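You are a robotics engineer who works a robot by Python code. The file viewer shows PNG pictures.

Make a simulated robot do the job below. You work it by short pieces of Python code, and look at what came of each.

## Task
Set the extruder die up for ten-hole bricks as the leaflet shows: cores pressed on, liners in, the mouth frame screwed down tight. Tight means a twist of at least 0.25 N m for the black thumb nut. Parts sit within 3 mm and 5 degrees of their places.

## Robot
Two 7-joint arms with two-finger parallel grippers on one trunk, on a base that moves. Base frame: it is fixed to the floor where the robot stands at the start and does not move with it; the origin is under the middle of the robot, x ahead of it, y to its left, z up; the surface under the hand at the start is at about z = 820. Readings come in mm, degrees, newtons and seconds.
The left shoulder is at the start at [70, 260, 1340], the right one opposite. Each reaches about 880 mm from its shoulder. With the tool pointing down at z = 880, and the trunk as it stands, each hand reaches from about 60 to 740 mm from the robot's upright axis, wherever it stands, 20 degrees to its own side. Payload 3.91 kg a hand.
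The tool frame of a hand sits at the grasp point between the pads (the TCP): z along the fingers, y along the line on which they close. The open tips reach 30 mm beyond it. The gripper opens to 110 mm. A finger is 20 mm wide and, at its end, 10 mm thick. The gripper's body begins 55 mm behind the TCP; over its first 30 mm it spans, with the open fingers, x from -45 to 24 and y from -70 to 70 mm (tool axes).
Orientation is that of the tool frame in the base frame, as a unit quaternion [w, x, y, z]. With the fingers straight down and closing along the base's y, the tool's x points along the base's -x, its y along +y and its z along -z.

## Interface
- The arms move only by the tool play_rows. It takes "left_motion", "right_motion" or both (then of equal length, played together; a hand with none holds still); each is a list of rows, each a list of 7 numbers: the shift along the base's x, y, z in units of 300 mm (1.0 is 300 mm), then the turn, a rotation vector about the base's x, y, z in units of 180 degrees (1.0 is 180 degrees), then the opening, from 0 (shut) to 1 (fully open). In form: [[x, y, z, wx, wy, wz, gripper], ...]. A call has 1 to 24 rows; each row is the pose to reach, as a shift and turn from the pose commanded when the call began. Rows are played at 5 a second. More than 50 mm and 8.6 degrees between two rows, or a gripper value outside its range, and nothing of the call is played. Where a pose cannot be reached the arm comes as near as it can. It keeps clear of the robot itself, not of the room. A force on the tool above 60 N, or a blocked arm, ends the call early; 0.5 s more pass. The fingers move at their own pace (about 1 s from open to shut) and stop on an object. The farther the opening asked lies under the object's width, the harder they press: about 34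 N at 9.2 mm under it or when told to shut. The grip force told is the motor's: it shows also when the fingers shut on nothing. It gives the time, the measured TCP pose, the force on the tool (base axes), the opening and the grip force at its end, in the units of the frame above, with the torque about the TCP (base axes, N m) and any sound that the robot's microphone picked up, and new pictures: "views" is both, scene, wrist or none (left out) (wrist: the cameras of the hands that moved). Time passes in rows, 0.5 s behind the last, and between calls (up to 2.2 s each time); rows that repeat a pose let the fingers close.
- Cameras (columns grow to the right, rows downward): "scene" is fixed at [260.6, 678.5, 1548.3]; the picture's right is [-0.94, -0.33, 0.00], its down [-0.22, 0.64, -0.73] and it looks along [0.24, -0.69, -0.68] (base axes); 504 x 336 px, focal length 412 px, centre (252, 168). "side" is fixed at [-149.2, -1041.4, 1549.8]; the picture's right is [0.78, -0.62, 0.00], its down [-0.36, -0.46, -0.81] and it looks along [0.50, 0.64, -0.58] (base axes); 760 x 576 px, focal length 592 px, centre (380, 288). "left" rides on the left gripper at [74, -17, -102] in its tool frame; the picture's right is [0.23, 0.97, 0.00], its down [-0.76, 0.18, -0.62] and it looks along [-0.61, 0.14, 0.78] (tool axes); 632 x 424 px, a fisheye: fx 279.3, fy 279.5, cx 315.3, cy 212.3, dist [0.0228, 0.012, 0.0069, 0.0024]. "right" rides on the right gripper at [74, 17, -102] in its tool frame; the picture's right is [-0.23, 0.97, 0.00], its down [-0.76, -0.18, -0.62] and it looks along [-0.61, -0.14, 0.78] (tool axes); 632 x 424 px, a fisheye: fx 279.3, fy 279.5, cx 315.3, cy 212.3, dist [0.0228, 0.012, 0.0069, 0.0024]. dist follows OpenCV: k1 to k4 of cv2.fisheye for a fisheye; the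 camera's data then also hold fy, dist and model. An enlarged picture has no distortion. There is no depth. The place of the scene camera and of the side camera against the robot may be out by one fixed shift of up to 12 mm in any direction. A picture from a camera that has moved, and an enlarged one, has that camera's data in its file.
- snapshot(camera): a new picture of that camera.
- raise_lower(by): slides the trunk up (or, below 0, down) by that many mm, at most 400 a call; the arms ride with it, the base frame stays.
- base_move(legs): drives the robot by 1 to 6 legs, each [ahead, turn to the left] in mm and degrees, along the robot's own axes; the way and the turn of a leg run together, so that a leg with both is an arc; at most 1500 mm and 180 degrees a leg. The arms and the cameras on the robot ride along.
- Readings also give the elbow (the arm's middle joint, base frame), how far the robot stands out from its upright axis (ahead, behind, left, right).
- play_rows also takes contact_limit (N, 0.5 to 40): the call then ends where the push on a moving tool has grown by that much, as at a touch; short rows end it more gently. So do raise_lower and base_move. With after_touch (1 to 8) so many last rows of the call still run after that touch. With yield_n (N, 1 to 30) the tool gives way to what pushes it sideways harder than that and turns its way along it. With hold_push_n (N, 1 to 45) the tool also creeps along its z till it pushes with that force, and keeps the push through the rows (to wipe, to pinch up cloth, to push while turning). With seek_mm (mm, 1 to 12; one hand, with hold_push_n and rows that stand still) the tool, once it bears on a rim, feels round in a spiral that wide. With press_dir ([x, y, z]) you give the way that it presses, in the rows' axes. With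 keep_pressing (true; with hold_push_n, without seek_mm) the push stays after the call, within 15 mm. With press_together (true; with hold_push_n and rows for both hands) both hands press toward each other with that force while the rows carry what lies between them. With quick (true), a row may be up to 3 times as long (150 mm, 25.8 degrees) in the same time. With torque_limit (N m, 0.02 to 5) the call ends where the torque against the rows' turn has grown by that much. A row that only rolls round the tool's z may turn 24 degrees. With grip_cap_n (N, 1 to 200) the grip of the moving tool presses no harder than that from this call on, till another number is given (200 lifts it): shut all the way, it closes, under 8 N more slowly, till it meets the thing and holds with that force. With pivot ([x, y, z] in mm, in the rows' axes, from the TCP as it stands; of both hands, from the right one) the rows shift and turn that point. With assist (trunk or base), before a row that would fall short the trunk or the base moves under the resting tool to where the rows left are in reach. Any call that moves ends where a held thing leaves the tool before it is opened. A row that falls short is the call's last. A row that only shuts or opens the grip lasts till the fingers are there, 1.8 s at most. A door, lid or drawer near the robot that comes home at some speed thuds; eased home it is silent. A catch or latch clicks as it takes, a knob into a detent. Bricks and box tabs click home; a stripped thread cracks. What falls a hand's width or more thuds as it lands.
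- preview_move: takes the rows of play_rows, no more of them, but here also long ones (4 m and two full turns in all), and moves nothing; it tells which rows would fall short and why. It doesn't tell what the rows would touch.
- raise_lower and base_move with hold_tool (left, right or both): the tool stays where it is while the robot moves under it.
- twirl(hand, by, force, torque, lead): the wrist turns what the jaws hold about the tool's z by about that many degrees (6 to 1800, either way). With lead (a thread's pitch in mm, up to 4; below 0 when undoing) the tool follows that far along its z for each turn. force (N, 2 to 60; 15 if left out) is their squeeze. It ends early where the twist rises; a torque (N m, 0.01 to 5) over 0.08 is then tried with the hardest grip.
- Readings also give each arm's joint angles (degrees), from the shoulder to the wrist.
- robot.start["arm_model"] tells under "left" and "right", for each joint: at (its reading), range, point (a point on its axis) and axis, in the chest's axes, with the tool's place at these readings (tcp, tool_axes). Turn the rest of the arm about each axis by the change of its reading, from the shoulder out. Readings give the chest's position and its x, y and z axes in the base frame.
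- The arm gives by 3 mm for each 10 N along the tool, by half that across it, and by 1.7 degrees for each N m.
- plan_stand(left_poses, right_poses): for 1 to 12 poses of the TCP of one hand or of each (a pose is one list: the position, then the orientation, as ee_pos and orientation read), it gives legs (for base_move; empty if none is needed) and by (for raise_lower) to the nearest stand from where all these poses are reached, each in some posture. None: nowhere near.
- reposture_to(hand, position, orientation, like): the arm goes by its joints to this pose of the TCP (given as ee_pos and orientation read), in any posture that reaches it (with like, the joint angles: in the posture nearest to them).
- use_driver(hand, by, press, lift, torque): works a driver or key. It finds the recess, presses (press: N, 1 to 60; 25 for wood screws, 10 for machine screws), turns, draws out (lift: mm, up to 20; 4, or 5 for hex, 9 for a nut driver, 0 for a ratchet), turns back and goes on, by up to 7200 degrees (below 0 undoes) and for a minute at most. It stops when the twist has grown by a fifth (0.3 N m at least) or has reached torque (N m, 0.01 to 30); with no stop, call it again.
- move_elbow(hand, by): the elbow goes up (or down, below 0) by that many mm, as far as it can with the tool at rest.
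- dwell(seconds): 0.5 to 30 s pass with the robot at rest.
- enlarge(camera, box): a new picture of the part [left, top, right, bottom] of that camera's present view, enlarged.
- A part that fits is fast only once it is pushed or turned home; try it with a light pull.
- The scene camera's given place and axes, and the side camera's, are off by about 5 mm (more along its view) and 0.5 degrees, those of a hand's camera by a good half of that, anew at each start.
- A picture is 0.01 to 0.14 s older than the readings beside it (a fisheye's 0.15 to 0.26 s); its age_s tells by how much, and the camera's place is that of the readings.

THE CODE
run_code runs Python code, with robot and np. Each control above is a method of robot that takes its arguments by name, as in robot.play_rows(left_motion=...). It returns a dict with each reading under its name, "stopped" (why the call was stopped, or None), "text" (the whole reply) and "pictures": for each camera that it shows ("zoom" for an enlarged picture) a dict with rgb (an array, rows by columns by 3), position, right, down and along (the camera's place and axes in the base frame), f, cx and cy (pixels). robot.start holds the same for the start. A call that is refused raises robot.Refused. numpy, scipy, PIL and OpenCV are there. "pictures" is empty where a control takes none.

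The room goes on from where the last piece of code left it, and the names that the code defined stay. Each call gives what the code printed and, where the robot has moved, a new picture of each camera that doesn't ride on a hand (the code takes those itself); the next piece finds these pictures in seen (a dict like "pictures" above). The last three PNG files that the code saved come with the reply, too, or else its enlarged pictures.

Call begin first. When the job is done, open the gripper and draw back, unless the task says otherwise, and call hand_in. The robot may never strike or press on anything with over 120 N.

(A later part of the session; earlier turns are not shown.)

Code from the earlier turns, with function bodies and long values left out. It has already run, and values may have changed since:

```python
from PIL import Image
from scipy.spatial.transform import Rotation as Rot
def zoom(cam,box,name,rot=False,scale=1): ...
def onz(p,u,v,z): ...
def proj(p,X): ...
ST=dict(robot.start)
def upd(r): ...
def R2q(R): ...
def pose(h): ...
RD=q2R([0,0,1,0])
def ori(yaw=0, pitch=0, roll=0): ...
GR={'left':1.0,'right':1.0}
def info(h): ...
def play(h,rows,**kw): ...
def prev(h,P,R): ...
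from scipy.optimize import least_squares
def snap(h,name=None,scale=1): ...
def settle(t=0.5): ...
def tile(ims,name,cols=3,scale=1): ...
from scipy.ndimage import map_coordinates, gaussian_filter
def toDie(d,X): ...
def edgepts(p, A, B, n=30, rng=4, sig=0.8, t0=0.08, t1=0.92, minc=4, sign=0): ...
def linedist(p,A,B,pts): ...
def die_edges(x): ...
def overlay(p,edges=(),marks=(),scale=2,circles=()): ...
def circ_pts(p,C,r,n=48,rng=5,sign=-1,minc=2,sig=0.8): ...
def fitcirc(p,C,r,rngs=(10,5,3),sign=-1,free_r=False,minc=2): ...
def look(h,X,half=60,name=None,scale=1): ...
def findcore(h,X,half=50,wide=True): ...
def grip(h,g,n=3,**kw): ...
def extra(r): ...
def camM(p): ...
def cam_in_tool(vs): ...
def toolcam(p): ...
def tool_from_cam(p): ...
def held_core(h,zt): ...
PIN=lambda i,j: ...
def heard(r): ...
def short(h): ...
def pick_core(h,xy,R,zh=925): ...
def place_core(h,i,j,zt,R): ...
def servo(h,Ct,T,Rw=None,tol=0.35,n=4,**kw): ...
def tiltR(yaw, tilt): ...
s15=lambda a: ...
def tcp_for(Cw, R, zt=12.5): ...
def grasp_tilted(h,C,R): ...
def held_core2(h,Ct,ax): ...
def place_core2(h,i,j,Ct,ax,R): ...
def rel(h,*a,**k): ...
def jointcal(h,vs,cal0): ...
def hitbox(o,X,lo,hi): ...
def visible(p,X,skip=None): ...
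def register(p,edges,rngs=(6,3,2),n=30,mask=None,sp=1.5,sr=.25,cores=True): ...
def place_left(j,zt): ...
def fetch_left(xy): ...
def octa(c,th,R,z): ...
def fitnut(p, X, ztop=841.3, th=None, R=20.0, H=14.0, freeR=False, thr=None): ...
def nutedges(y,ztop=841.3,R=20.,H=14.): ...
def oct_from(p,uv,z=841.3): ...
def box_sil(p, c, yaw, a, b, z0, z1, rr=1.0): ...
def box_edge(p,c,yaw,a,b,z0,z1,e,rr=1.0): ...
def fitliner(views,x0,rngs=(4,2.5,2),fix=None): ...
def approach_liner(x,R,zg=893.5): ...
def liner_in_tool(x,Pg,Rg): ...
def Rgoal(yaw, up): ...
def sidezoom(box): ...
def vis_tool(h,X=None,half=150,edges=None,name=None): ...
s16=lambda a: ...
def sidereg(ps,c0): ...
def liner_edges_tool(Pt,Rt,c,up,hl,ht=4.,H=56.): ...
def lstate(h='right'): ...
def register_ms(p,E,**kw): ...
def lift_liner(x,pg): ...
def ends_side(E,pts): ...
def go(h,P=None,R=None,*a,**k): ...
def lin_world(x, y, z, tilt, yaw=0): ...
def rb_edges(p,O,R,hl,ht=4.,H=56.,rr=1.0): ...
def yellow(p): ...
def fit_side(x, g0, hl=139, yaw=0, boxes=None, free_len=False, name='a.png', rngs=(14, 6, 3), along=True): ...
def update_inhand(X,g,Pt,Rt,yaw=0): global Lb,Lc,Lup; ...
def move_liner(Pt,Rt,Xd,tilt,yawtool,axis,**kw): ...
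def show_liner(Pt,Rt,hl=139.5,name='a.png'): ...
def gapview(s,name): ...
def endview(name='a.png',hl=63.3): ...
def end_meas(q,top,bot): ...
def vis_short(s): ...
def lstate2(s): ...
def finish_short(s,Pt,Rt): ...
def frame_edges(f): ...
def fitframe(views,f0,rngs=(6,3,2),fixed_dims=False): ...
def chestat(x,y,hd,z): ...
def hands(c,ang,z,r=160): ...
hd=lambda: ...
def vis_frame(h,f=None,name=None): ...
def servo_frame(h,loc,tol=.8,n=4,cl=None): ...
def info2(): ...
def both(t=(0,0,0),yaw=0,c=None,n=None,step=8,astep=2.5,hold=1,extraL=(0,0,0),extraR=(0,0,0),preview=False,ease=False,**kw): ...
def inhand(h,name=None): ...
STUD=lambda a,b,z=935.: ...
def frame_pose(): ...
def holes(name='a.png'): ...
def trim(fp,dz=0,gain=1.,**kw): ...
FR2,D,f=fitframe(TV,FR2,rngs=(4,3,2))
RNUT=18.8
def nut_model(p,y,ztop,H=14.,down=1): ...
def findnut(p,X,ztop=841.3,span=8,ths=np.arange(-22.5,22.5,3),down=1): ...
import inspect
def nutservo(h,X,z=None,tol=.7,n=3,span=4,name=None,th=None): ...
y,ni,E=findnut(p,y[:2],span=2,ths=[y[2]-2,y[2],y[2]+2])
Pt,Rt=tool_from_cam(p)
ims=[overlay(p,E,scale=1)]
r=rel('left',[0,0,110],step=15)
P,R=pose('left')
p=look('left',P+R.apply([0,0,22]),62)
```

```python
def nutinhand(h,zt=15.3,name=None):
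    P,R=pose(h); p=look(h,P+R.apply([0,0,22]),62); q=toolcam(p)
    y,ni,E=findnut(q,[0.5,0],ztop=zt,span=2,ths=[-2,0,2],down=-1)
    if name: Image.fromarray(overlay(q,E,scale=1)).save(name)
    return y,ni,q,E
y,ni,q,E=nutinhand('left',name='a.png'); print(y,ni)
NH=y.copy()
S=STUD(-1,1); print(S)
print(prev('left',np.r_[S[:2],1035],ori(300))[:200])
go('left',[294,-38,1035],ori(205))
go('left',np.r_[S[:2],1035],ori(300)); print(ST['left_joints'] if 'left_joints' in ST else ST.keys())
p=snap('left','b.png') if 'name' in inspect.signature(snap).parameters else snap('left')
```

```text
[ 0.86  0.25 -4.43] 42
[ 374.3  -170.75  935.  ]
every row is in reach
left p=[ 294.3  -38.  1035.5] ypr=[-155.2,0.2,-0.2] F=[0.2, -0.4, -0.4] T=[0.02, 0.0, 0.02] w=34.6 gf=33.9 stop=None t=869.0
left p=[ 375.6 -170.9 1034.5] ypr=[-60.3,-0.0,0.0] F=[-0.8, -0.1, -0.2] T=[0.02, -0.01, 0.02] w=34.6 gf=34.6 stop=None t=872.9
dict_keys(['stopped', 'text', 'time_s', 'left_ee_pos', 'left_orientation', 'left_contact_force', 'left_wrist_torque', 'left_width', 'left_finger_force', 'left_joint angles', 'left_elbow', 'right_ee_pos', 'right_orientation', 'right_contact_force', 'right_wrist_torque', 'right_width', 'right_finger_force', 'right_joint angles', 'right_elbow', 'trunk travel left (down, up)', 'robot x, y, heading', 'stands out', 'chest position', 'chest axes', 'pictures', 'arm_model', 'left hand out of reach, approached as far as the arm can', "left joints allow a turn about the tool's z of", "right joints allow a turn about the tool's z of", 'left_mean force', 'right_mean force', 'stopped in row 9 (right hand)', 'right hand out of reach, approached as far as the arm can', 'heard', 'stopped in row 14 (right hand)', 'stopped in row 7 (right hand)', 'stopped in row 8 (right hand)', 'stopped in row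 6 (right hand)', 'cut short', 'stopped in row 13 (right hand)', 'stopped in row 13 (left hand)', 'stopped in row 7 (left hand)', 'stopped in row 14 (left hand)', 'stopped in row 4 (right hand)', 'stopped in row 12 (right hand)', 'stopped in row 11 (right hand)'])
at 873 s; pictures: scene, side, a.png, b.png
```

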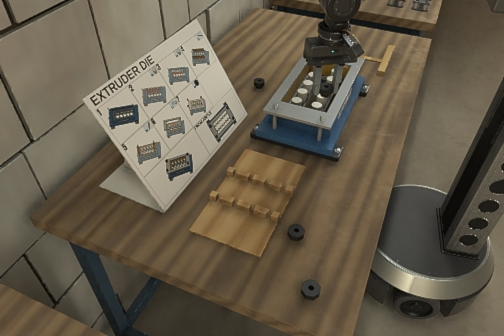

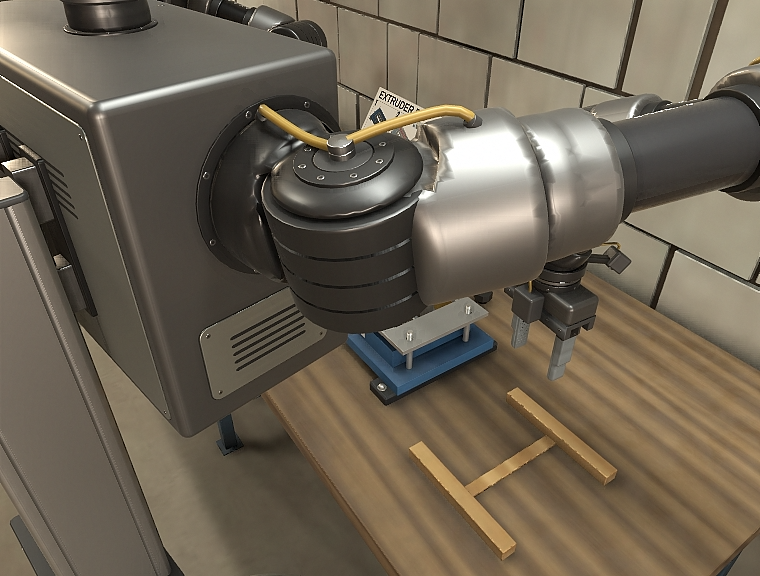

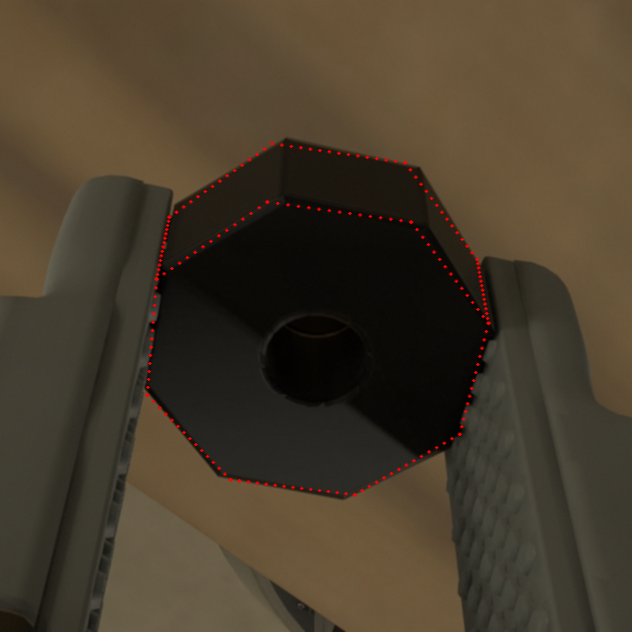

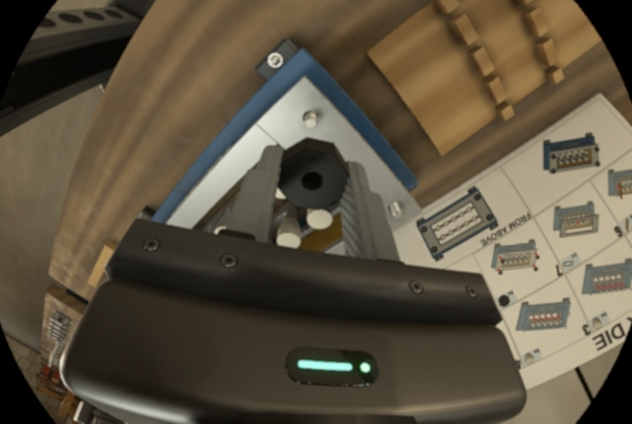

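```python
print(ST['left_joint angles'],ST['chest position'])
def nutinhand(h,zt=15.3,name=None,freez=False):
    P,R=pose(h); p=look(h,P+R.apply([0,0,22]),62); q=toolcam(p); sc=q['f']/np.linalg.norm(np.array([0,0,zt])-q['position'])
    def model(v):
        T=octa(v[:2],0,v[3],v[2]); B=octa(v[:2],0,v[3],v[2]+14); E=[]
        for k in range(8):
            n=(T[k]+T[(k+1)%8])/2-np.r_[v[:2],v[2]]
            if abs(n[1])>15: continue
            E.append((T[k],T[(k+1)%8]))
            if n[0]>0: E.append((B[k],B[(k+1)%8]))
        for k in range(8):
            if T[k][0]-v[0]>15: E.append((T[k],B[k]))
        return E
    v=np.array([0.3,0.1,zt,RNUT])
    for rng in (14,7,3):
        E=model(v); OB=[(k,edgepts(q,A,B,n=10,rng=rng,minc=.7,t0=.15,t1=.85,sig=1.2)) for k,(A,B) in enumerate(E)]
        def res(u):
            E=model(u); return np.r_[np.concatenate([linedist(q,*E[k],pts) for k,pts in OB if len(pts)])/sc,(u[2]-zt)*(.02 if freez else 10),(u[3]-RNUT)*(10 if freez else .5)]
        o=least_squares(res,v,loss='cauchy',f_scale=.2); v=o.x
    if name: Image.fromarray(overlay(q,model(v),scale=1)).save(name)
    return v,int((np.abs(o.fun)<.2).sum()),len(o.fun)
print(nutinhand('left',freez=True)); print(nutinhand('left',name='a.png'))
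p=look('left',S-[0,0,6],28); Image.fromarray(overlay(p,[],marks=[S,S-[0,0,12.5]],circles=[(S,5),(S-[0,0,12.5],5)],scale=1)).save('b.png')
p2=look('left',S,130); Image.fromarray(overlay(p2,frame_edges(FR2),marks=[S],scale=1.5)).save('c.png')
```

```text
[96.3, 45.3, -112.2, 115.0, -72.1, -3.4, 92.4] [-49.4, -528.3, 1355.5]
(array([-1.97,  0.99, 20.06, 20.07]), 72, 78)
Traceback (most recent call last):
  File "code107", line 22, in <module>
    print(nutinhand('left',freez=True)); print(nutinhand('left',name='a.png'))
                                               ~~~~~~~~~^^^^^^^^^^^^^^^^^^^^^
  File "code107", line 19, in nutinhand
    o=least_squares(res,v,loss='cauchy',f_scale=.2); v=o.x
  File "code107", line 18, in res
    E=model(u); return np.r_[np.concatenate([linedist(q,*E[k],pts) for k,pts in OB if len(pts)])/sc,(u[2]-zt)*(.02 if freez else 10),(u[3]-RNUT)*(10 if freez else .5)]
                                                         ~^^^
IndexError: list index out of range
at 873 s; pictures: 1605_zoom.png, 1607_zoom.png
```

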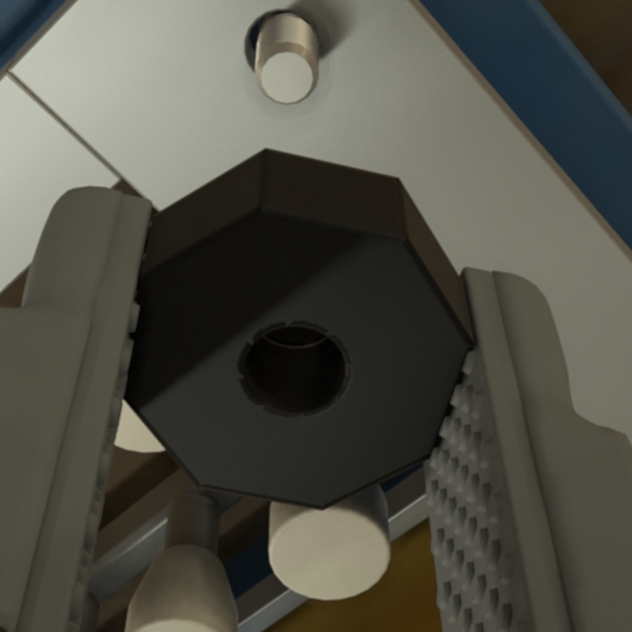

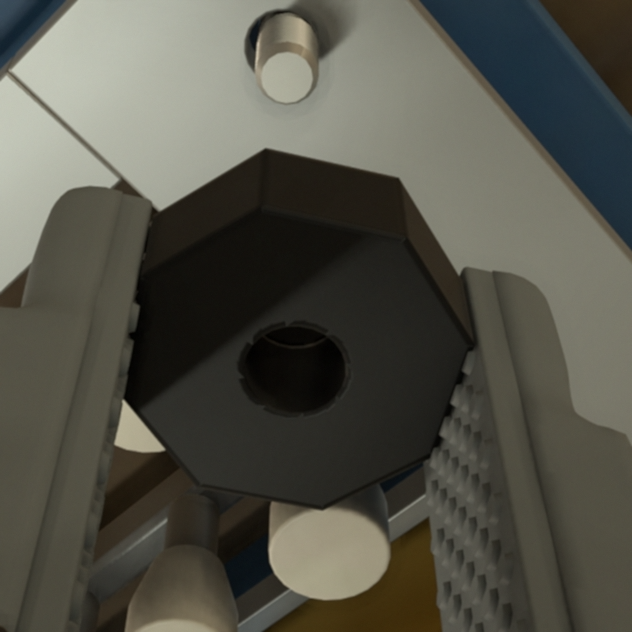

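```python
def nutinhand(h,zt=15.3,name=None,free='xy',R0=None):
    P,R=pose(h); p=look(h,P+R.apply([0,0,22]),62); q=toolcam(p); sc=q['f']/np.linalg.norm(np.array([0,0,zt])-q['position'])
    T0=octa([0,0],0,RNUT,0)
    def model(v):
        T=octa(v[:2],0,v[3],v[2]); B=octa(v[:2],0,v[3],v[2]+14); E=[]
        for k in range(8):
            n=(T0[k]+T0[(k+1)%8])/2
            if abs(n[1])>15: continue
            if n[0]>0: E.append((B[k],B[(k+1)%8]))
            else: E.append((T[k],T[(k+1)%8]))
        return E
    v=np.array([0.3,0.1,zt,R0 or RNUT]); idx=['xyzr'.index(c) for c in free]
    for rng in (14,7,3):
        E=model(v); OB=[(k,edgepts(q,A,B,n=10,rng=rng,minc=.7,t0=.15,t1=.85,sig=1.2)) for k,(A,B) in enumerate(E)]
        def res(u):
            w=v.copy(); w[idx]=u; E=model(w); return np.concatenate([linedist(q,*E[k],pts) for k,pts in OB if len(pts)])/sc
        o=least_squares(res,v[idx],loss='cauchy',f_scale=.2); v[idx]=o.x
    if name: Image.fromarray(overlay(q,model(v),scale=1,circles=[(v[:3],5.3)])).save(name)
    return v,int((np.abs(o.fun)<.2).sum()),len(o.fun)
print(nutinhand('left',free='xyz')); print(nutinhand('left',free='xyr',name='a.png'));print(nutinhand('left',free='xy'))
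p=look('left',S-[0,0,6],28); Image.fromarray(overlay(p,[],marks=[S,S-[0,0,12.5]],circles=[(S,5),(S-[0,0,12.5],5)],scale=1)).save('b.png')
p2=look('left',S,130); Image.fromarray(overlay(p2,frame_edges(FR2),marks=[S],scale=1.5)).save('c.png')
```

```text
(array([ 1.51,  0.35, 14.83, 18.8 ]), 49, 49)
(array([ 1.23,  0.4 , 15.3 , 18.88]), 49, 49)
(array([ 1.25,  0.42, 15.3 , 18.8 ]), 54, 54)
at 873 s; pictures: a.png, b.png, c.png
```

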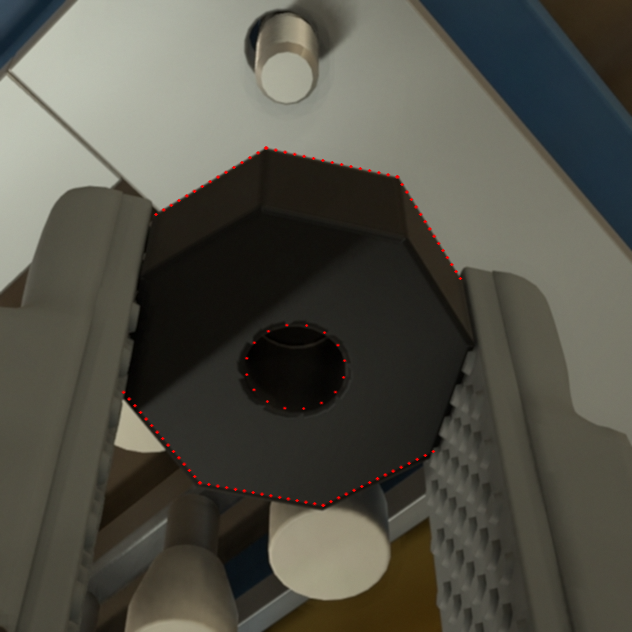

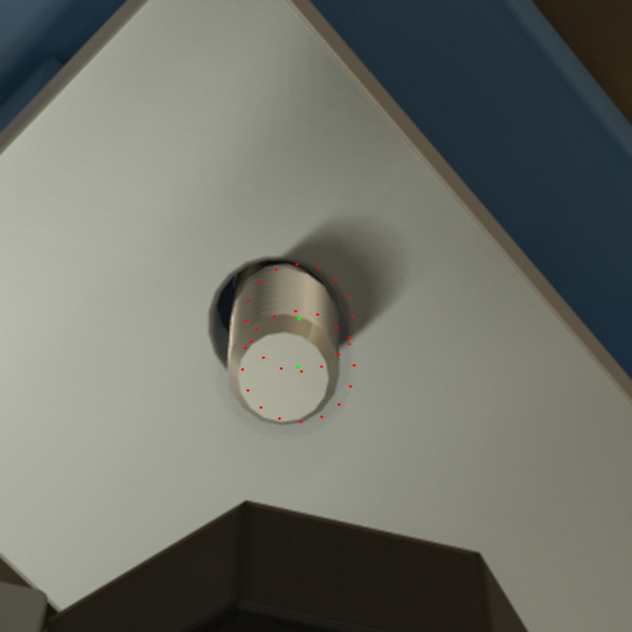

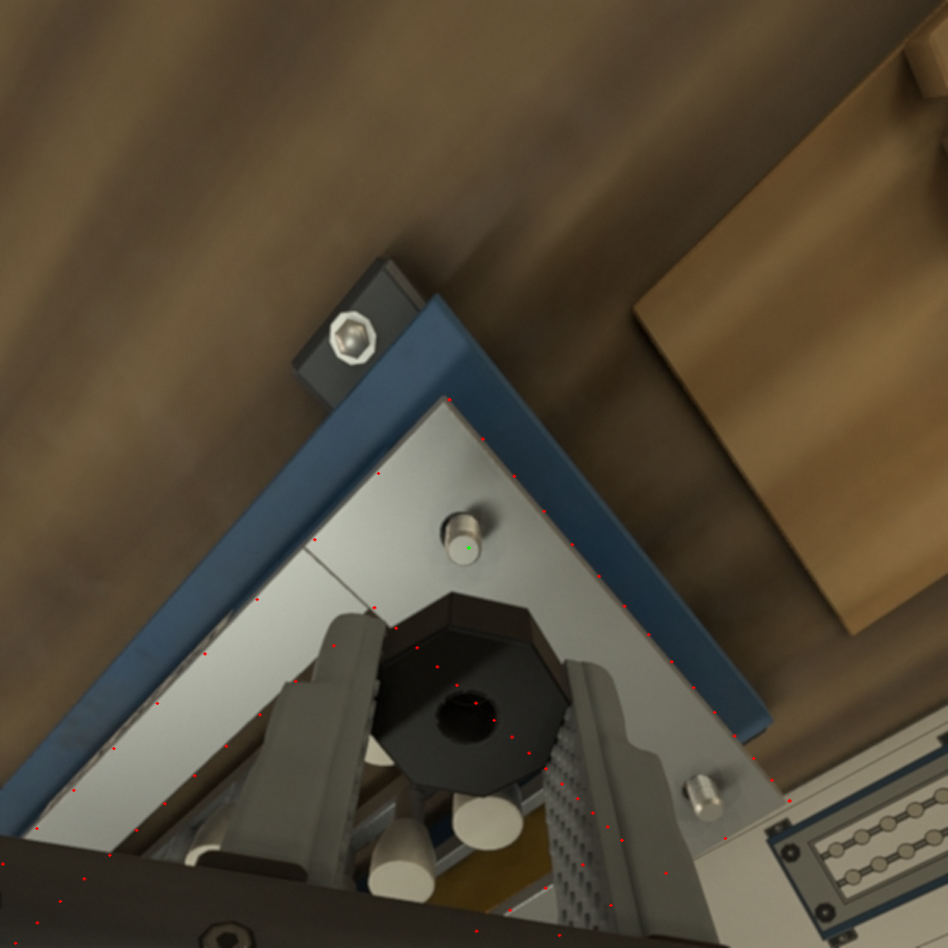

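```python
p=look('left',S-[0,0,6],28)
for z in (935,937,938,939):
    C0=onz(p,283,378,z); print(z,fitcirc(p,C0,4.0,rngs=(8,4,3),sign=-1,free_r=True,minc=1))
Ch=onz(p,276,318,922.5); Ch,rh,n=fitcirc(p,Ch,6,rngs=(8,4,3),sign=1,free_r=True,minc=1); print('hole',Ch,rh,n)
C,rt,n=fitcirc(p,onz(p,283,378,938),4.0,rngs=(8,4,3),sign=-1,free_r=True,minc=1)
Image.fromarray(overlay(p,[],circles=[(C,rt),(C-[0,0,3],5),(C-[0,0,15.5],5),(Ch,rh)],scale=1.5)).save('b.png')
Pt,Rt=tool_from_cam(p); print(Pt,pose('left')[0],Pt+Rt.apply([1.25,.42,36]))
```

```text
935 (array([ 373.94, -172.36,  935.  ]), np.float64(4.025725267672275), np.int64(48))
937 (array([ 373.46, -171.79,  937.  ]), np.float64(3.9871269132966476), np.int64(48))
938 (array([ 373.22, -171.51,  938.  ]), np.float64(3.967827752908827), np.int64(48))
939 (array([ 372.98, -171.23,  939.  ]), np.float64(3.9485286051769535), np.int64(48))
hole [ 373.17 -172.79  922.5 ] 6.300812220822514 30
[ 375.13 -171.83 1036.54] [ 375.6 -170.9 1034.5] [ 374.92 -170.53 1000.54]
at 873 s; pictures: b.png
```

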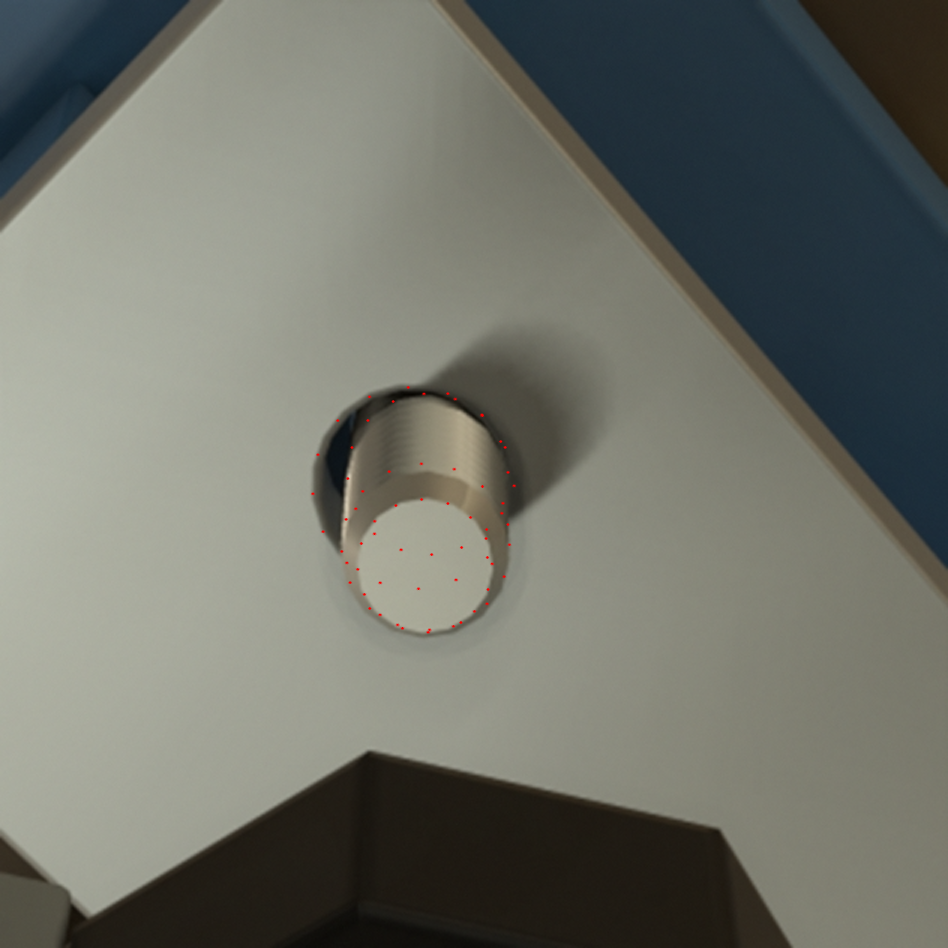

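```python
ZS=936.
def findstud(p,S,span=4):
    g=gaussian_filter(np.asarray(p['rgb']).astype(float).mean(2),1.2); t=np.linspace(0,2*np.pi,32,endpoint=False); e=np.c_[np.cos(t),np.sin(t),0*t]; best=[]
    for dx in np.arange(-span,span+.01,.3):
        for dy in np.arange(-span,span+.01,.3):
            c=np.array([S[0]+dx,S[1]+dy,ZS]); a=proj(p,c+3.6*e); b=proj(p,c+4.4*e); m=proj(p,c+2.5*e)
            ia,ib,im=[map_coordinates(g,[u[:,1],u[:,0]],order=1,mode='nearest') for u in (a,b,m)]
            best.append((np.mean(np.sqrt(np.abs(ia-ib)))-1.5*np.sqrt(np.r_[ia,im].std()),*c))
    c=np.array(max(best)[1:]); return fitcirc(p,c,4.0,rngs=(4,3),sign=0,free_r=True,minc=1)
def studservo(h,S,NH,yaw,tol=.5,n=4,name='b.png',z=None):
    ims=[]
    for k in range(n+1):
        p=look(h,np.r_[S[:2],ZS-5],28); C,rt,ni=findstud(p,S); Pt,Rt=tool_from_cam(p); P,R=pose(h)
        dz=(Pt[2]-P[2])/2; ray=(C-p['position']); Cc=C+ray/ray[2]*dz
        X=Pt+Rt.apply([NH[0],NH[1],NH[2]+21]); d=(Cc-X)[:2]
        Rm=Rot.from_rotvec((R*Rt.inv()).as_rotvec()/2)*Rt; rv=np.degrees((ori(yaw)*Rm.inv()).as_rotvec()); rv[2]=0
        print('stud',C,'r %.2f'%rt,ni,'d',d,'tilt',rv,'z',Pt[2].round(1),P[2]); ims.append(overlay(p,[],circles=[(C,rt)],scale=.5))
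        if ni<30 or abs(rt-4)>.25: print('bad fit'); d=None; break
        if (np.linalg.norm(d)<tol and np.linalg.norm(rv)<.6) or k==n: break
        rel(h,np.r_[d,0],rv if np.linalg.norm(rv)>.5 else np.zeros(3))
    tile(ims,name,3); return d
d=studservo('left',S,[1.25,.42,15.3],300)
```

```text
stud [ 373.7  -172.08  936.  ] r 4.01 48 d [-1.46 -1.26] tilt [-0.01  0.04  0.  ] z 1036.5 1034.5
stud [ 374.1  -171.77  936.  ] r 3.96 48 d [ 0.46 -0.53] tilt [-0.02  0.04  0.  ] z 1035.0 1036.3
stud [ 375.45 -171.83  936.  ] r 3.98 48 d [-0.11  0.21] tilt [-0.06  0.07  0.  ] z 1035.2 1035.4
at 875 s; pictures: scene, side, b.png
```

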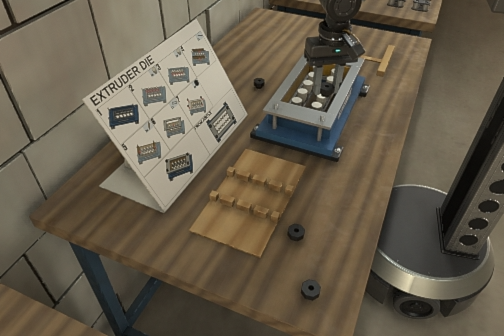

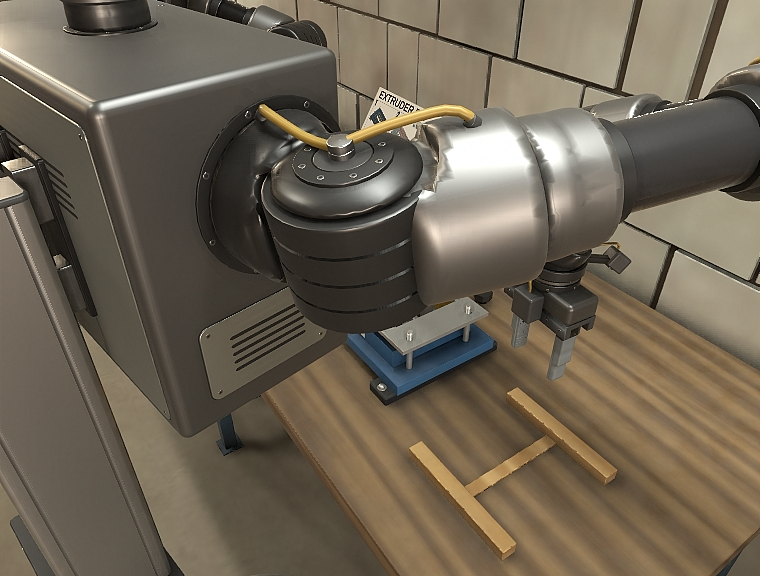

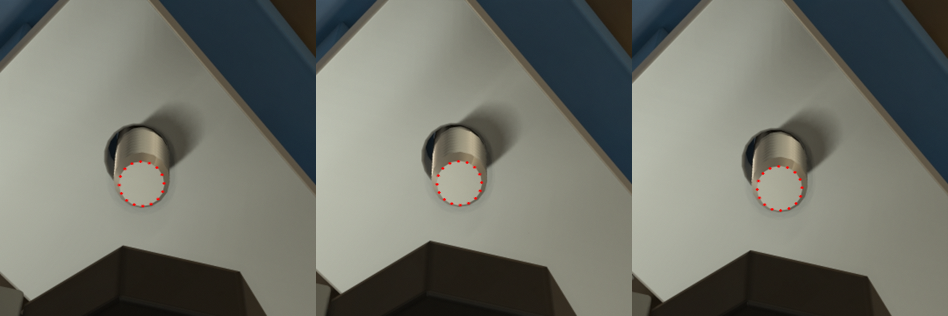

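```python
print(info('right'))
r=upd(robot.raise_lower(by=-57,contact_limit=4)); settle(); print(info('left'),r['stopped'],heard(r))
p=zoom('scene',[295,85,345,135],'a.png')
P,R=pose('left'); p=look('left',P+R.apply([0,0,22]),110,'b.png')
```

```text
right p=[ 378.5 -718.5 1040. ] ypr=[170.1,-0.2,-0.1] F=[0.3, 0.1, -0.2] T=[0.01, 0.01, 0.0] w=60.6 gf=0.1 stop=None t=875.1
left p=[ 374.1 -173.7  978.3] ypr=[-60.3,-0.0,0.0] F=[0.4, 0.1, 0.7] T=[-0.01, -0.01, -0.02] w=34.6 gf=34.3 stop=None t=879.7 None []
at 880 s; pictures: scene, side, a.png, b.png
```

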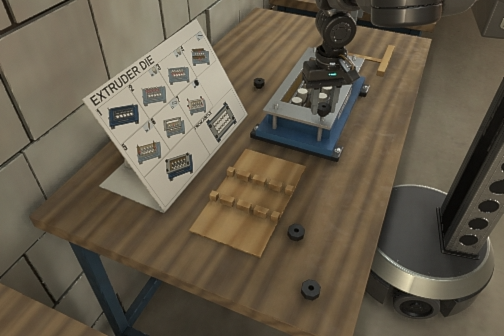

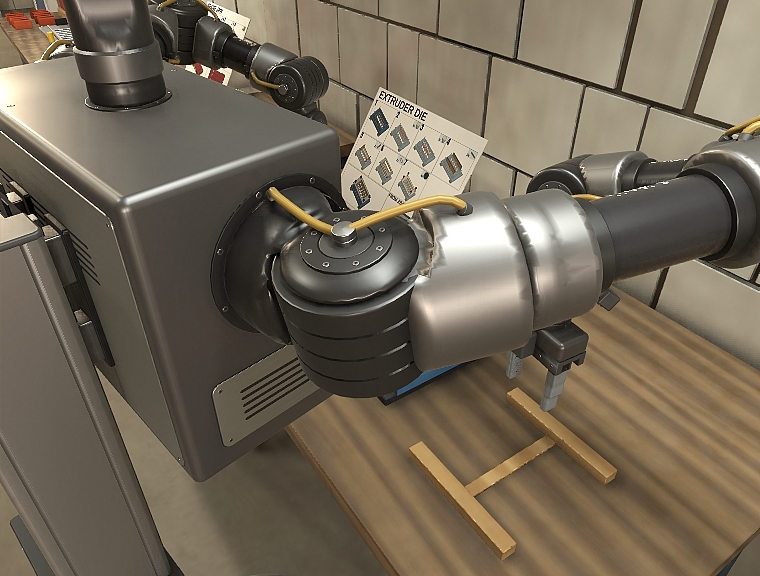

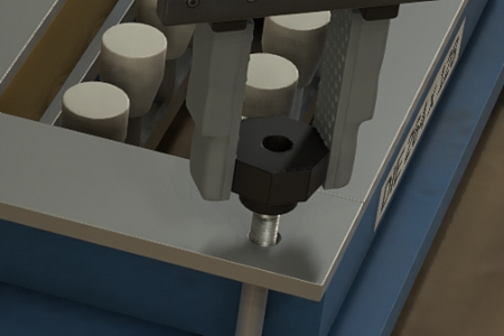

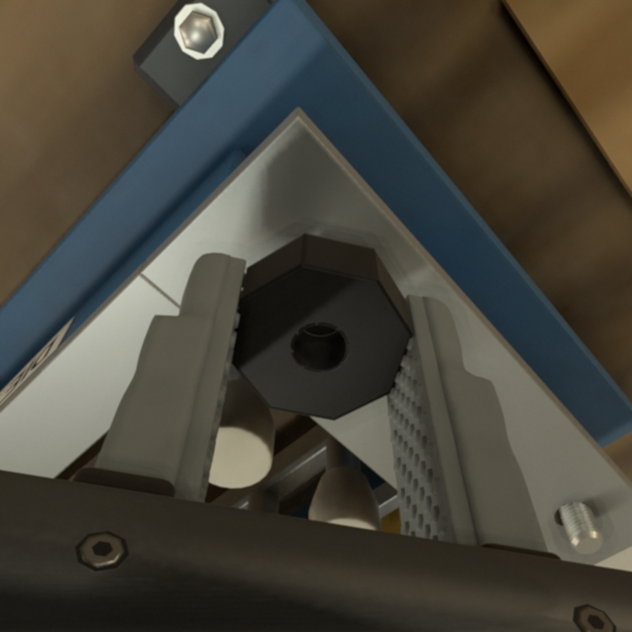

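```python
def mf(h,t=1.0):
    r=settle(t); return np.array(r[h+'_mean force'] if h+'_mean force' in r else r[h+'_contact_force'])
print(mf('left'))
for k in range(3):
    r=upd(robot.raise_lower(by=-4,contact_limit=3)); st=r['stopped']; F=mf('left',.6); print(info('left'),st,heard(r),F,ST['chest position'])
    if st or F[2]>2: break
p=zoom('scene',[295,85,345,135],'a.png')
```

```text
[-0.16 -0.04 -0.49]
left p=[ 374.5 -173.3  973.1] ypr=[-60.3,-0.0,0.0] F=[0.8, 0.3, -0.1] T=[-0.02, 0.02, -0.03] w=34.6 gf=34.1 stop=None t=882.1 None [] [ 0.32  0.35 -0.17] [-47.8, -527.4, 1296.4]
left p=[ 374.  -172.5  969.2] ypr=[-60.3,-0.0,0.0] F=[0.2, -0.2, -1.4] T=[0.03, -0.01, -0.02] w=34.6 gf=33.6 stop=None t=883.6 None [] [ 0.29 -0.04 -0.22] [-48.9, -528.7, 1292.1]
left p=[ 375.3 -173.8  966.7] ypr=[-60.3,-0.0,0.0] F=[-0.3, 0.2, 0.7] T=[-0.03, 0.05, -0.01] w=34.6 gf=34.1 stop=None t=885.2 the force on the tool changed by as much as was asked; the commanded pose is now the measured one [] [-0.21 -0.2   0.53] [-47.8, -529.3, 1290.2]
at 885 s; pictures: scene, side, a.png
```

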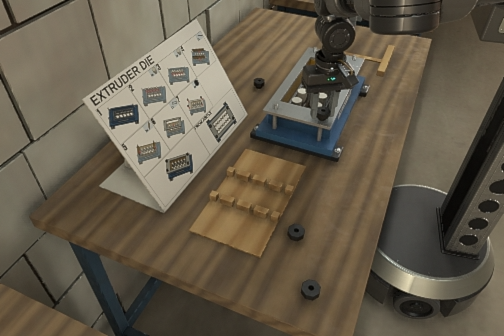

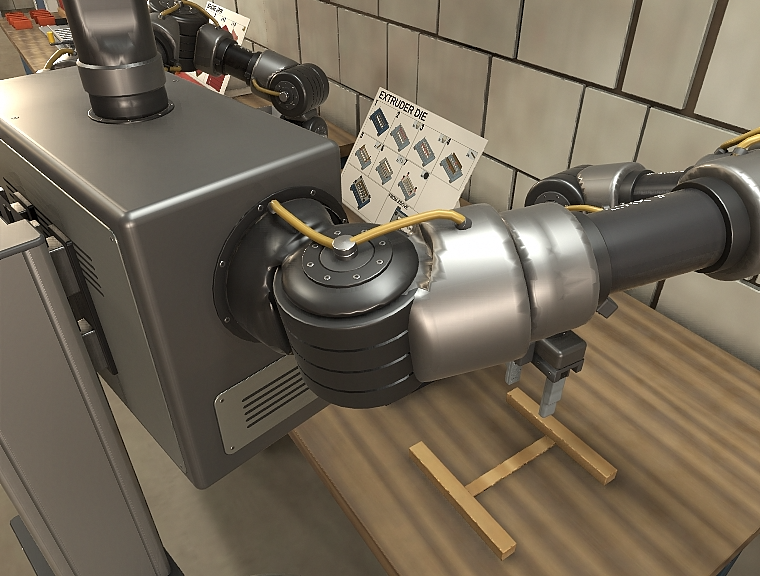

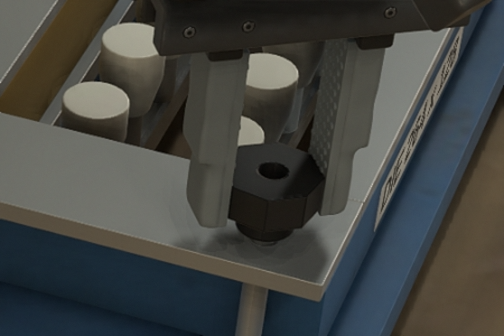

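```python
def roll(h,deg,piv=None,step=8.4,dz=0,**kw):
    n=int(np.ceil(abs(deg)/step)); P,R=pose(h)
    rows=[[0,0,dz*(i+1)/n/300,0,0,deg*(i+1)/n/180,GR[h]] for i in range(n)]
    if piv is not None: kw['pivot']=[float(x) for x in R.apply(piv)]
    return play(h,rows,**kw)
r=roll('left',-100,piv=[1.2,0,0],hold_push_n=3,torque_limit=.2); print(info('left'),extra(r)); print(mf('left'),info('left'))
r=roll('left',-125,piv=[1.2,0,0],hold_push_n=3,torque_limit=.2); print(info('left'),extra(r)); print(mf('left'),info('left'),ST['left_joint angles'])
p=zoom('scene',[295,85,345,135],'a.png')
P,R=pose('left'); p=look('left',P+R.apply([0,0,22]),110,'b.png')
```

```text
left p=[ 371.  -171.9  966.7] ypr=[-160.3,-0.1,-0.1] F=[-3.4, 2.7, 3.4] T=[0.0, 0.03, -0.02] w=34.6 gf=33.9 stop=None t=888.1 []
[-3.89  2.    3.28] left p=[ 371.  -171.9  966.7] ypr=[-160.3,-0.1,-0.1] F=[-3.5, 1.4, 3.3] T=[0.01, 0.08, 0.0] w=34.6 gf=34.0 stop=None t=889.1
left p=[ 373.9 -168.1  965.4] ypr=[74.7,0.0,0.3] F=[-1.1, 4.7, 1.3] T=[-0.08, -0.07, 0.05] w=34.6 gf=34.6 stop=None t=892.5 []
[-0.77  4.39  1.55] left p=[ 373.9 -168.1  965.4] ypr=[74.6,0.1,0.1] F=[-1.3, 4.7, 1.2] T=[0.05, 0.0, 0.01] w=34.6 gf=34.3 stop=None t=893.5 [98.7, 44.8, -116.8, 115.3, -68.9, -3.0, -132.7]
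at 894 s; pictures: scene, side, a.png, b.png
```

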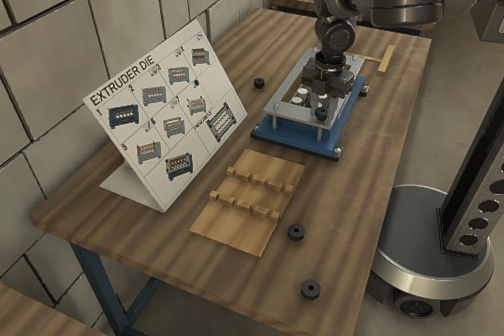

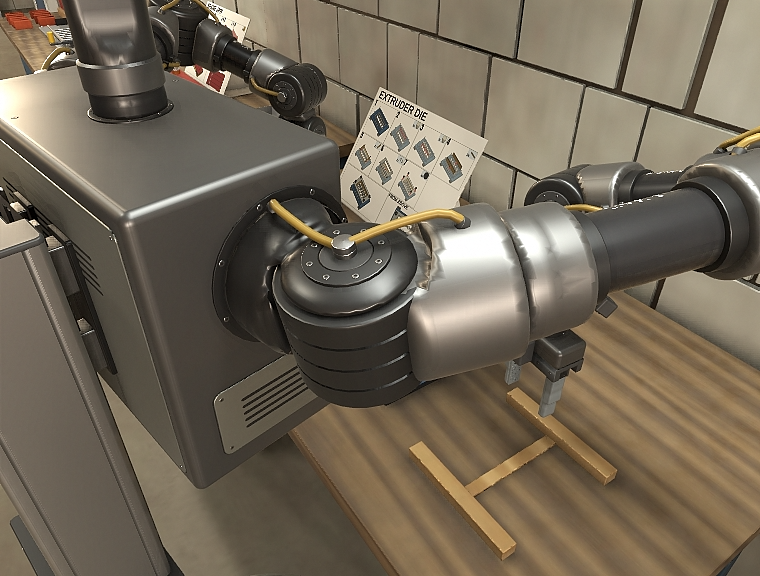

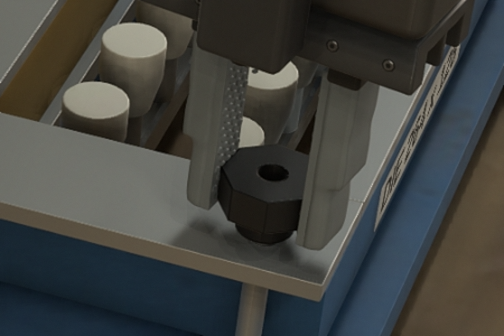

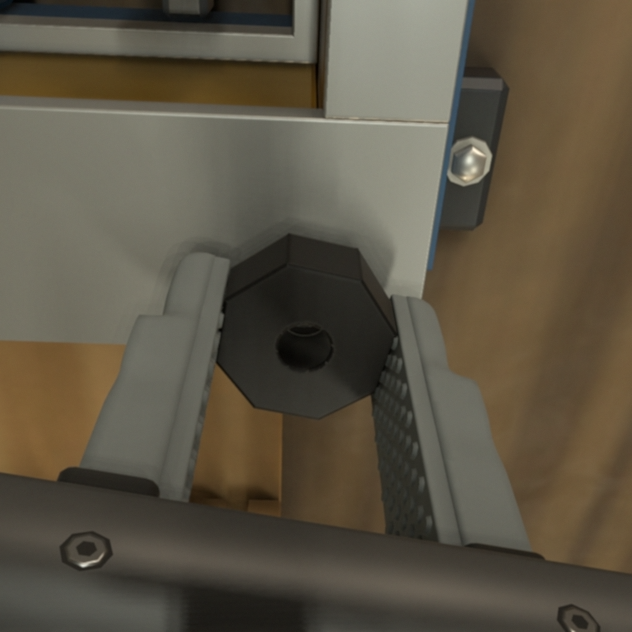

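```python
print(mf('left'))
r=upd(robot.raise_lower(by=1.8,contact_limit=8)); print(r['stopped'],mf('left'),info('left'))
print(nutinhand('left',free='xyz'))
Image.fromarray(np.asarray(seen['scene']['rgb']).astype('uint8')[:8,:8]).save('z.png')
```

```text
[-0.34  4.09  1.66]
None [ 0.33  4.42 -3.42] left p=[ 373.9 -168.1  965.4] ypr=[74.6,0.1,0.1] F=[0.2, 4.6, -3.4] T=[0.08, -0.03, -0.02] w=34.6 gf=34.0 stop=None t=896.3
(array([ 2.13,  0.21, 13.07, 18.8 ]), 60, 60)
at 896 s; pictures: scene, side, z.png
```

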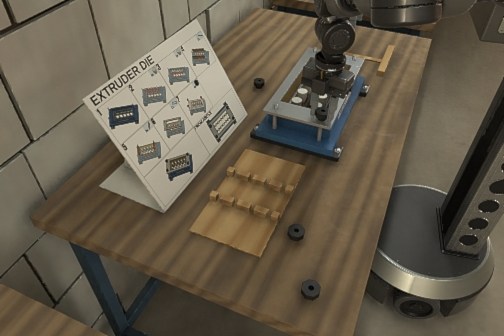

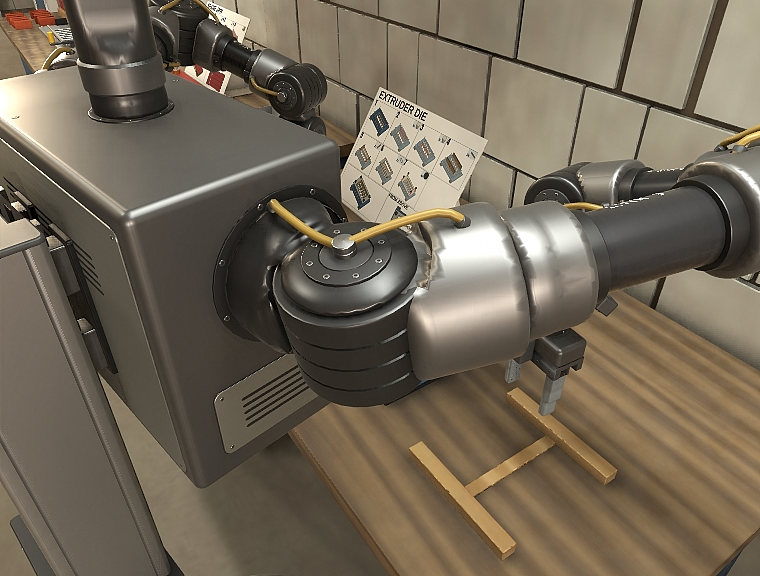

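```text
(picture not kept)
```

```python
r=upd(robot.raise_lower(by=-1.2,contact_limit=8)); print(r['stopped'],mf('left'))
grip('left',0.42,n=2); settle(); print(info('left'))
def centre(h,zt=15.3,tol=.45,n=4,ref=(0,.35),name='a.png',th=0):
    for k in range(n+1):
        P,R=pose(h); p=look(h,P+R.apply([0,0,22]),62); q=toolcam(p)
        y,ni,E=findnut(q,[0.5,0],ztop=zt,span=3,ths=np.arange(-22.5,22.5,3) if th is None else [th-3,th,th+3],down=-1); th=y[2]
        e=np.r_[y[:2]-ref,0]; d=R.apply(e); print('nut in tool',y,ni,'move',d)
        if np.linalg.norm(e)<tol or k==n: break
        rel(h,[d[0],d[1],0])
    Image.fromarray(overlay(q,E,scale=1)).save(name); return y
y=centre('left',ref=(-.25,.35)); print(info('left'))
```

```text
None [ 0.71  4.87 -0.58]
left p=[ 374.  -168.   965.2] ypr=[74.6,0.1,0.1] F=[0.1, -1.7, 0.4] T=[-0.01, -0.01, 0.0] w=46.2 gf=0.2 stop=None t=899.9
nut in tool [1.15 0.88 1.18] 64 move [-0.88 -1.21 -0.  ]
nut in tool [-2.51  0.96  0.5 ] 54 move [0.01 2.34 0.  ]
nut in tool [-0.35  0.87  0.91] 55 move [-0.48  0.24  0.  ]
nut in tool [-0.41 -0.05 -3.79] 59 move [ 0.43  0.04 -0.  ]
left p=[ 374.1 -170.5  966.1] ypr=[74.6,0.1,0.1] F=[-0.2, -0.6, -0.1] T=[-0.02, 0.0, -0.02] w=46.2 gf=0.1 stop=None t=902.9
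at 903 s; pictures: scene, side, a.png
```

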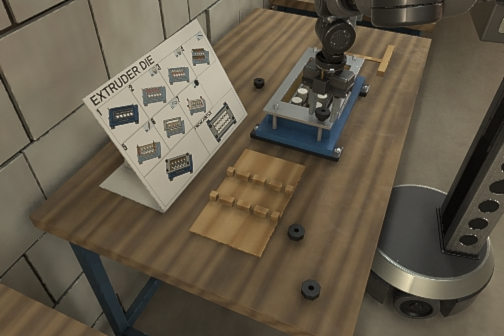

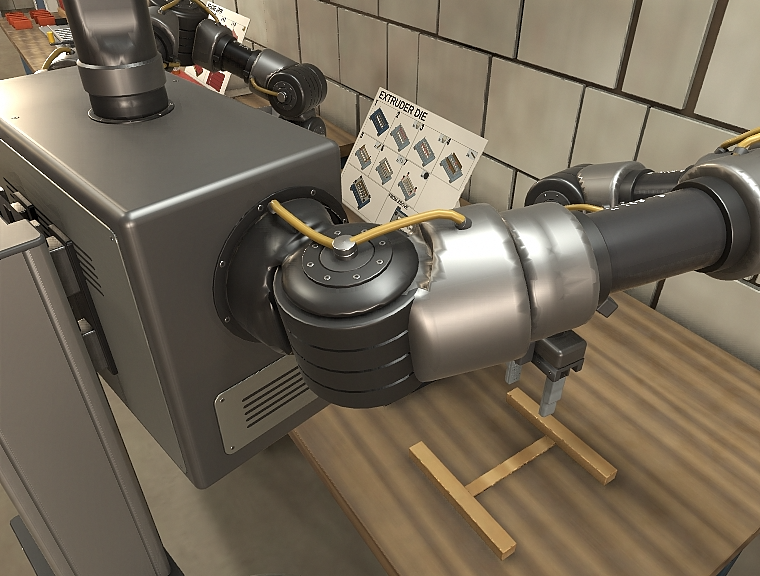

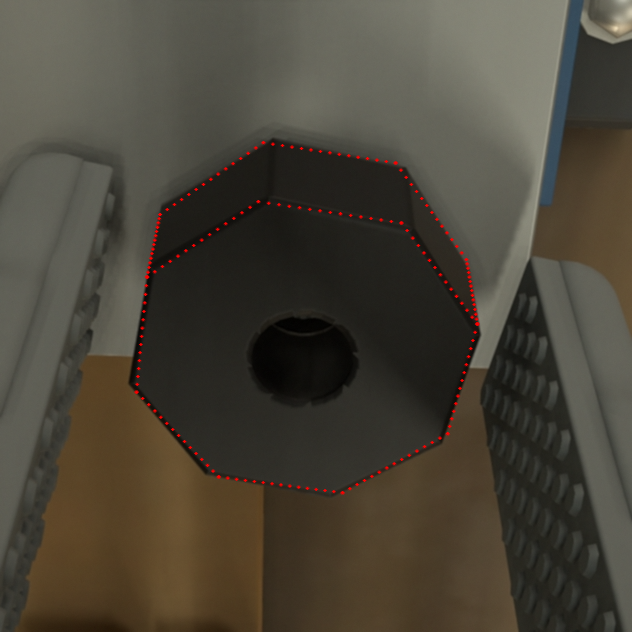

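```python
def nutfit(h,zt=15.3,free='xytz',R0=19.0,th=0,xy=(0,.3),p=None,rngs=(16,7,3)):
    if p is None:
        P,R=pose(h); p=look(h,P+R.apply([0,0,22]),62)
    q=toolcam(p); sc=q['f']/np.linalg.norm(np.array([0,0,zt])-q['position']); v=np.array([xy[0],xy[1],th,zt,R0],float); idx=['xytzr'.index(c) for c in free]
    def sil(v,topo=None):
        T=octa(v[:2],v[2],v[4],v[3]); B=octa(v[:2],v[2],v[4],v[3]+14); o=q['position']
        if topo is None: topo=[((T[k]+T[(k+1)%8])[:2]/2-v[:2])@(o[:2]-(T[k]+T[(k+1)%8])[:2]/2)>0 for k in range(8)]
        E=[]
        for k in range(8):
            E.append((B[k],B[(k+1)%8]) if topo[k] else (T[k],T[(k+1)%8]))
            if topo[k]!=topo[k-1]: E.append((T[k],B[k]))
        return E,topo
    for rng in rngs:
        E,topo=sil(v); c=proj(q,[v[0],v[1],v[3]+7]); OB=[]
        for k,(A,B) in enumerate(E):
            a,b=proj(q,A),proj(q,B); d=b-a; s=np.sign(np.array([-d[1],d[0]])@((a+b)/2-c))
            OB.append((k,edgepts(q,A,B,n=10,rng=rng,minc=1,t0=.2,t1=.8,sig=1.0,sign=s)))
        def res(u):
            w=v.copy(); w[idx]=u; E,_=sil(w,topo); return np.concatenate([linedist(q,*E[k],pts) for k,pts in OB if len(pts)])/sc
        o=least_squares(res,v[idx],loss='cauchy',f_scale=.2); v[idx]=o.x
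    return v,(int((np.abs(o.fun)<.2).sum()),len(o.fun)),overlay(q,sil(v)[0],scale=1),p
v1,n1_,im1,pa=nutfit('left'); print(v1,n1_, nutfit('left',p=pa,free='xytr')[:2]); R1=pose('left')[1]
r=roll('left',180,step=20); settle(); print(info('left'),extra(r))
v2,n2_,im2,pb=nutfit('left'); print(v2,n2_, nutfit('left',p=pb,free='xytr')[:2])
tile([im1,im2],'a.png',2)
```

```text
[-0.04 -0.28 -0.08 14.4  19.  ] (100, 100) (array([-0.58, -0.17, -0.01, 15.3 , 19.15]), (100, 100))
left p=[ 373.5 -169.8  967.3] ypr=[-105.3,-0.3,0.0] F=[0.1, -0.1, -0.3] T=[0.01, 0.02, -0.02] w=46.2 gf=0.1 stop=None t=905.7 []
[-0.5   1.03  0.2  14.74 19.  ] (41, 42) (array([-0.1 ,  0.55,  0.6 , 15.3 , 18.52]), (50, 56))
at 906 s; pictures: scene, side, a.png
```

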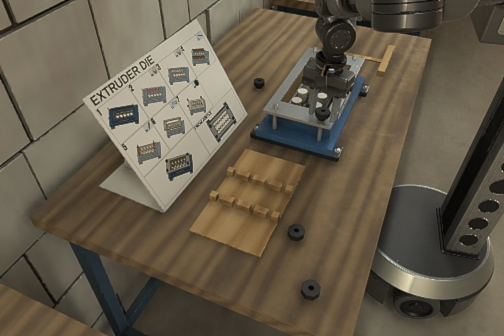

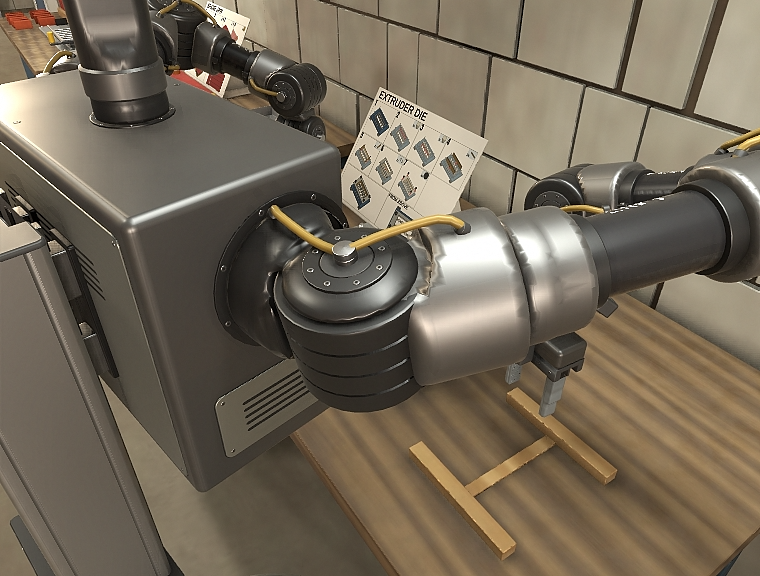

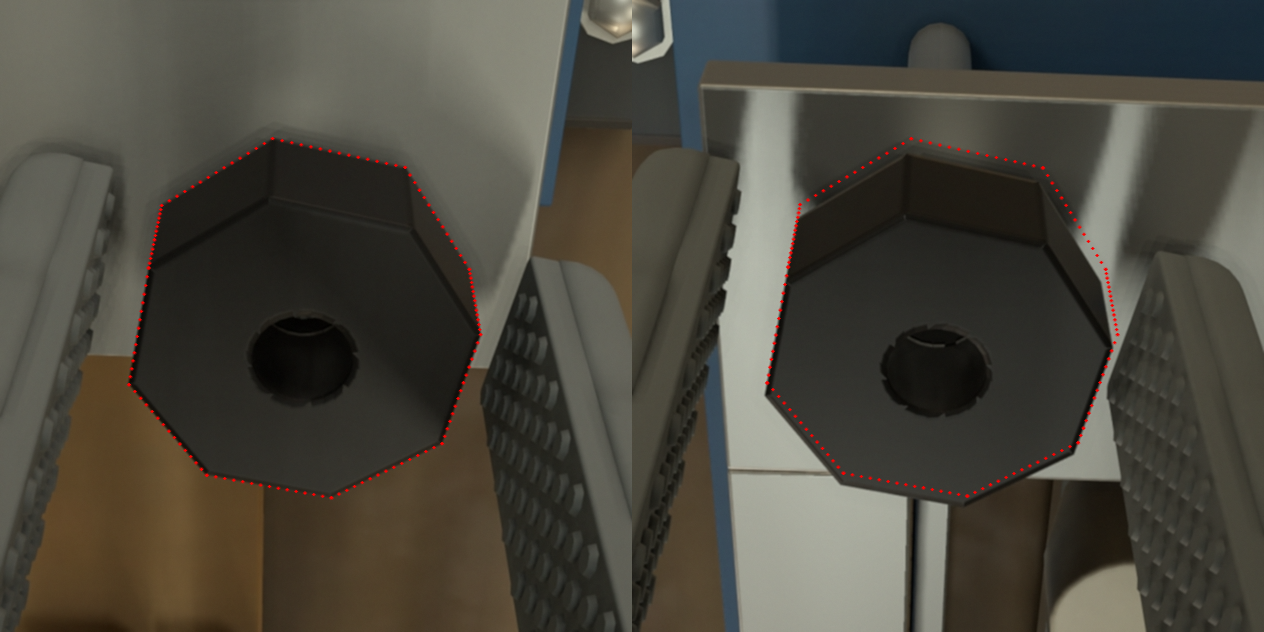

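```python
def nutfit_ms(h,p=None,th=0,**kw):
    if p is None:
        P,R=pose(h); p=look(h,P+R.apply([0,0,22]),62)
    best=None
    for xy in [(0,.3),(-1.5,.3),(1.5,.3),(0,-1.2),(0,1.8),(-3,.3),(3,.3),(-1.5,-1.2),(-1.5,1.8),(1.5,-1.2),(1.5,1.8)]:
        try: o=nutfit(h,p=p,xy=xy,th=th,rngs=(10,5,3),**kw)
        except Exception as e: continue
        if best is None or o[1][0]>best[1][0]: best=o
        if best[1][0]>=92: break
    return best
for p in (pa,pb):
    o=nutfit_ms('left',p=p); print(o[:2], nutfit_ms('left',p=p,free='xyt',zt=14.4)[:2])
Image.fromarray(o[2]).save('a.png')
```

```text
(array([-0.04, -0.28, -0.08, 14.4 , 19.  ]), (100, 100)) (array([-0.03, -0.28, -0.08, 14.4 , 19.  ]), (100, 100))
(array([-2.49,  1.08, -0.29, 15.  , 19.  ]), (99, 99)) (array([-2.16,  1.01,  0.12, 14.4 , 19.  ]), (99, 99))
at 906 s; pictures: a.png
```

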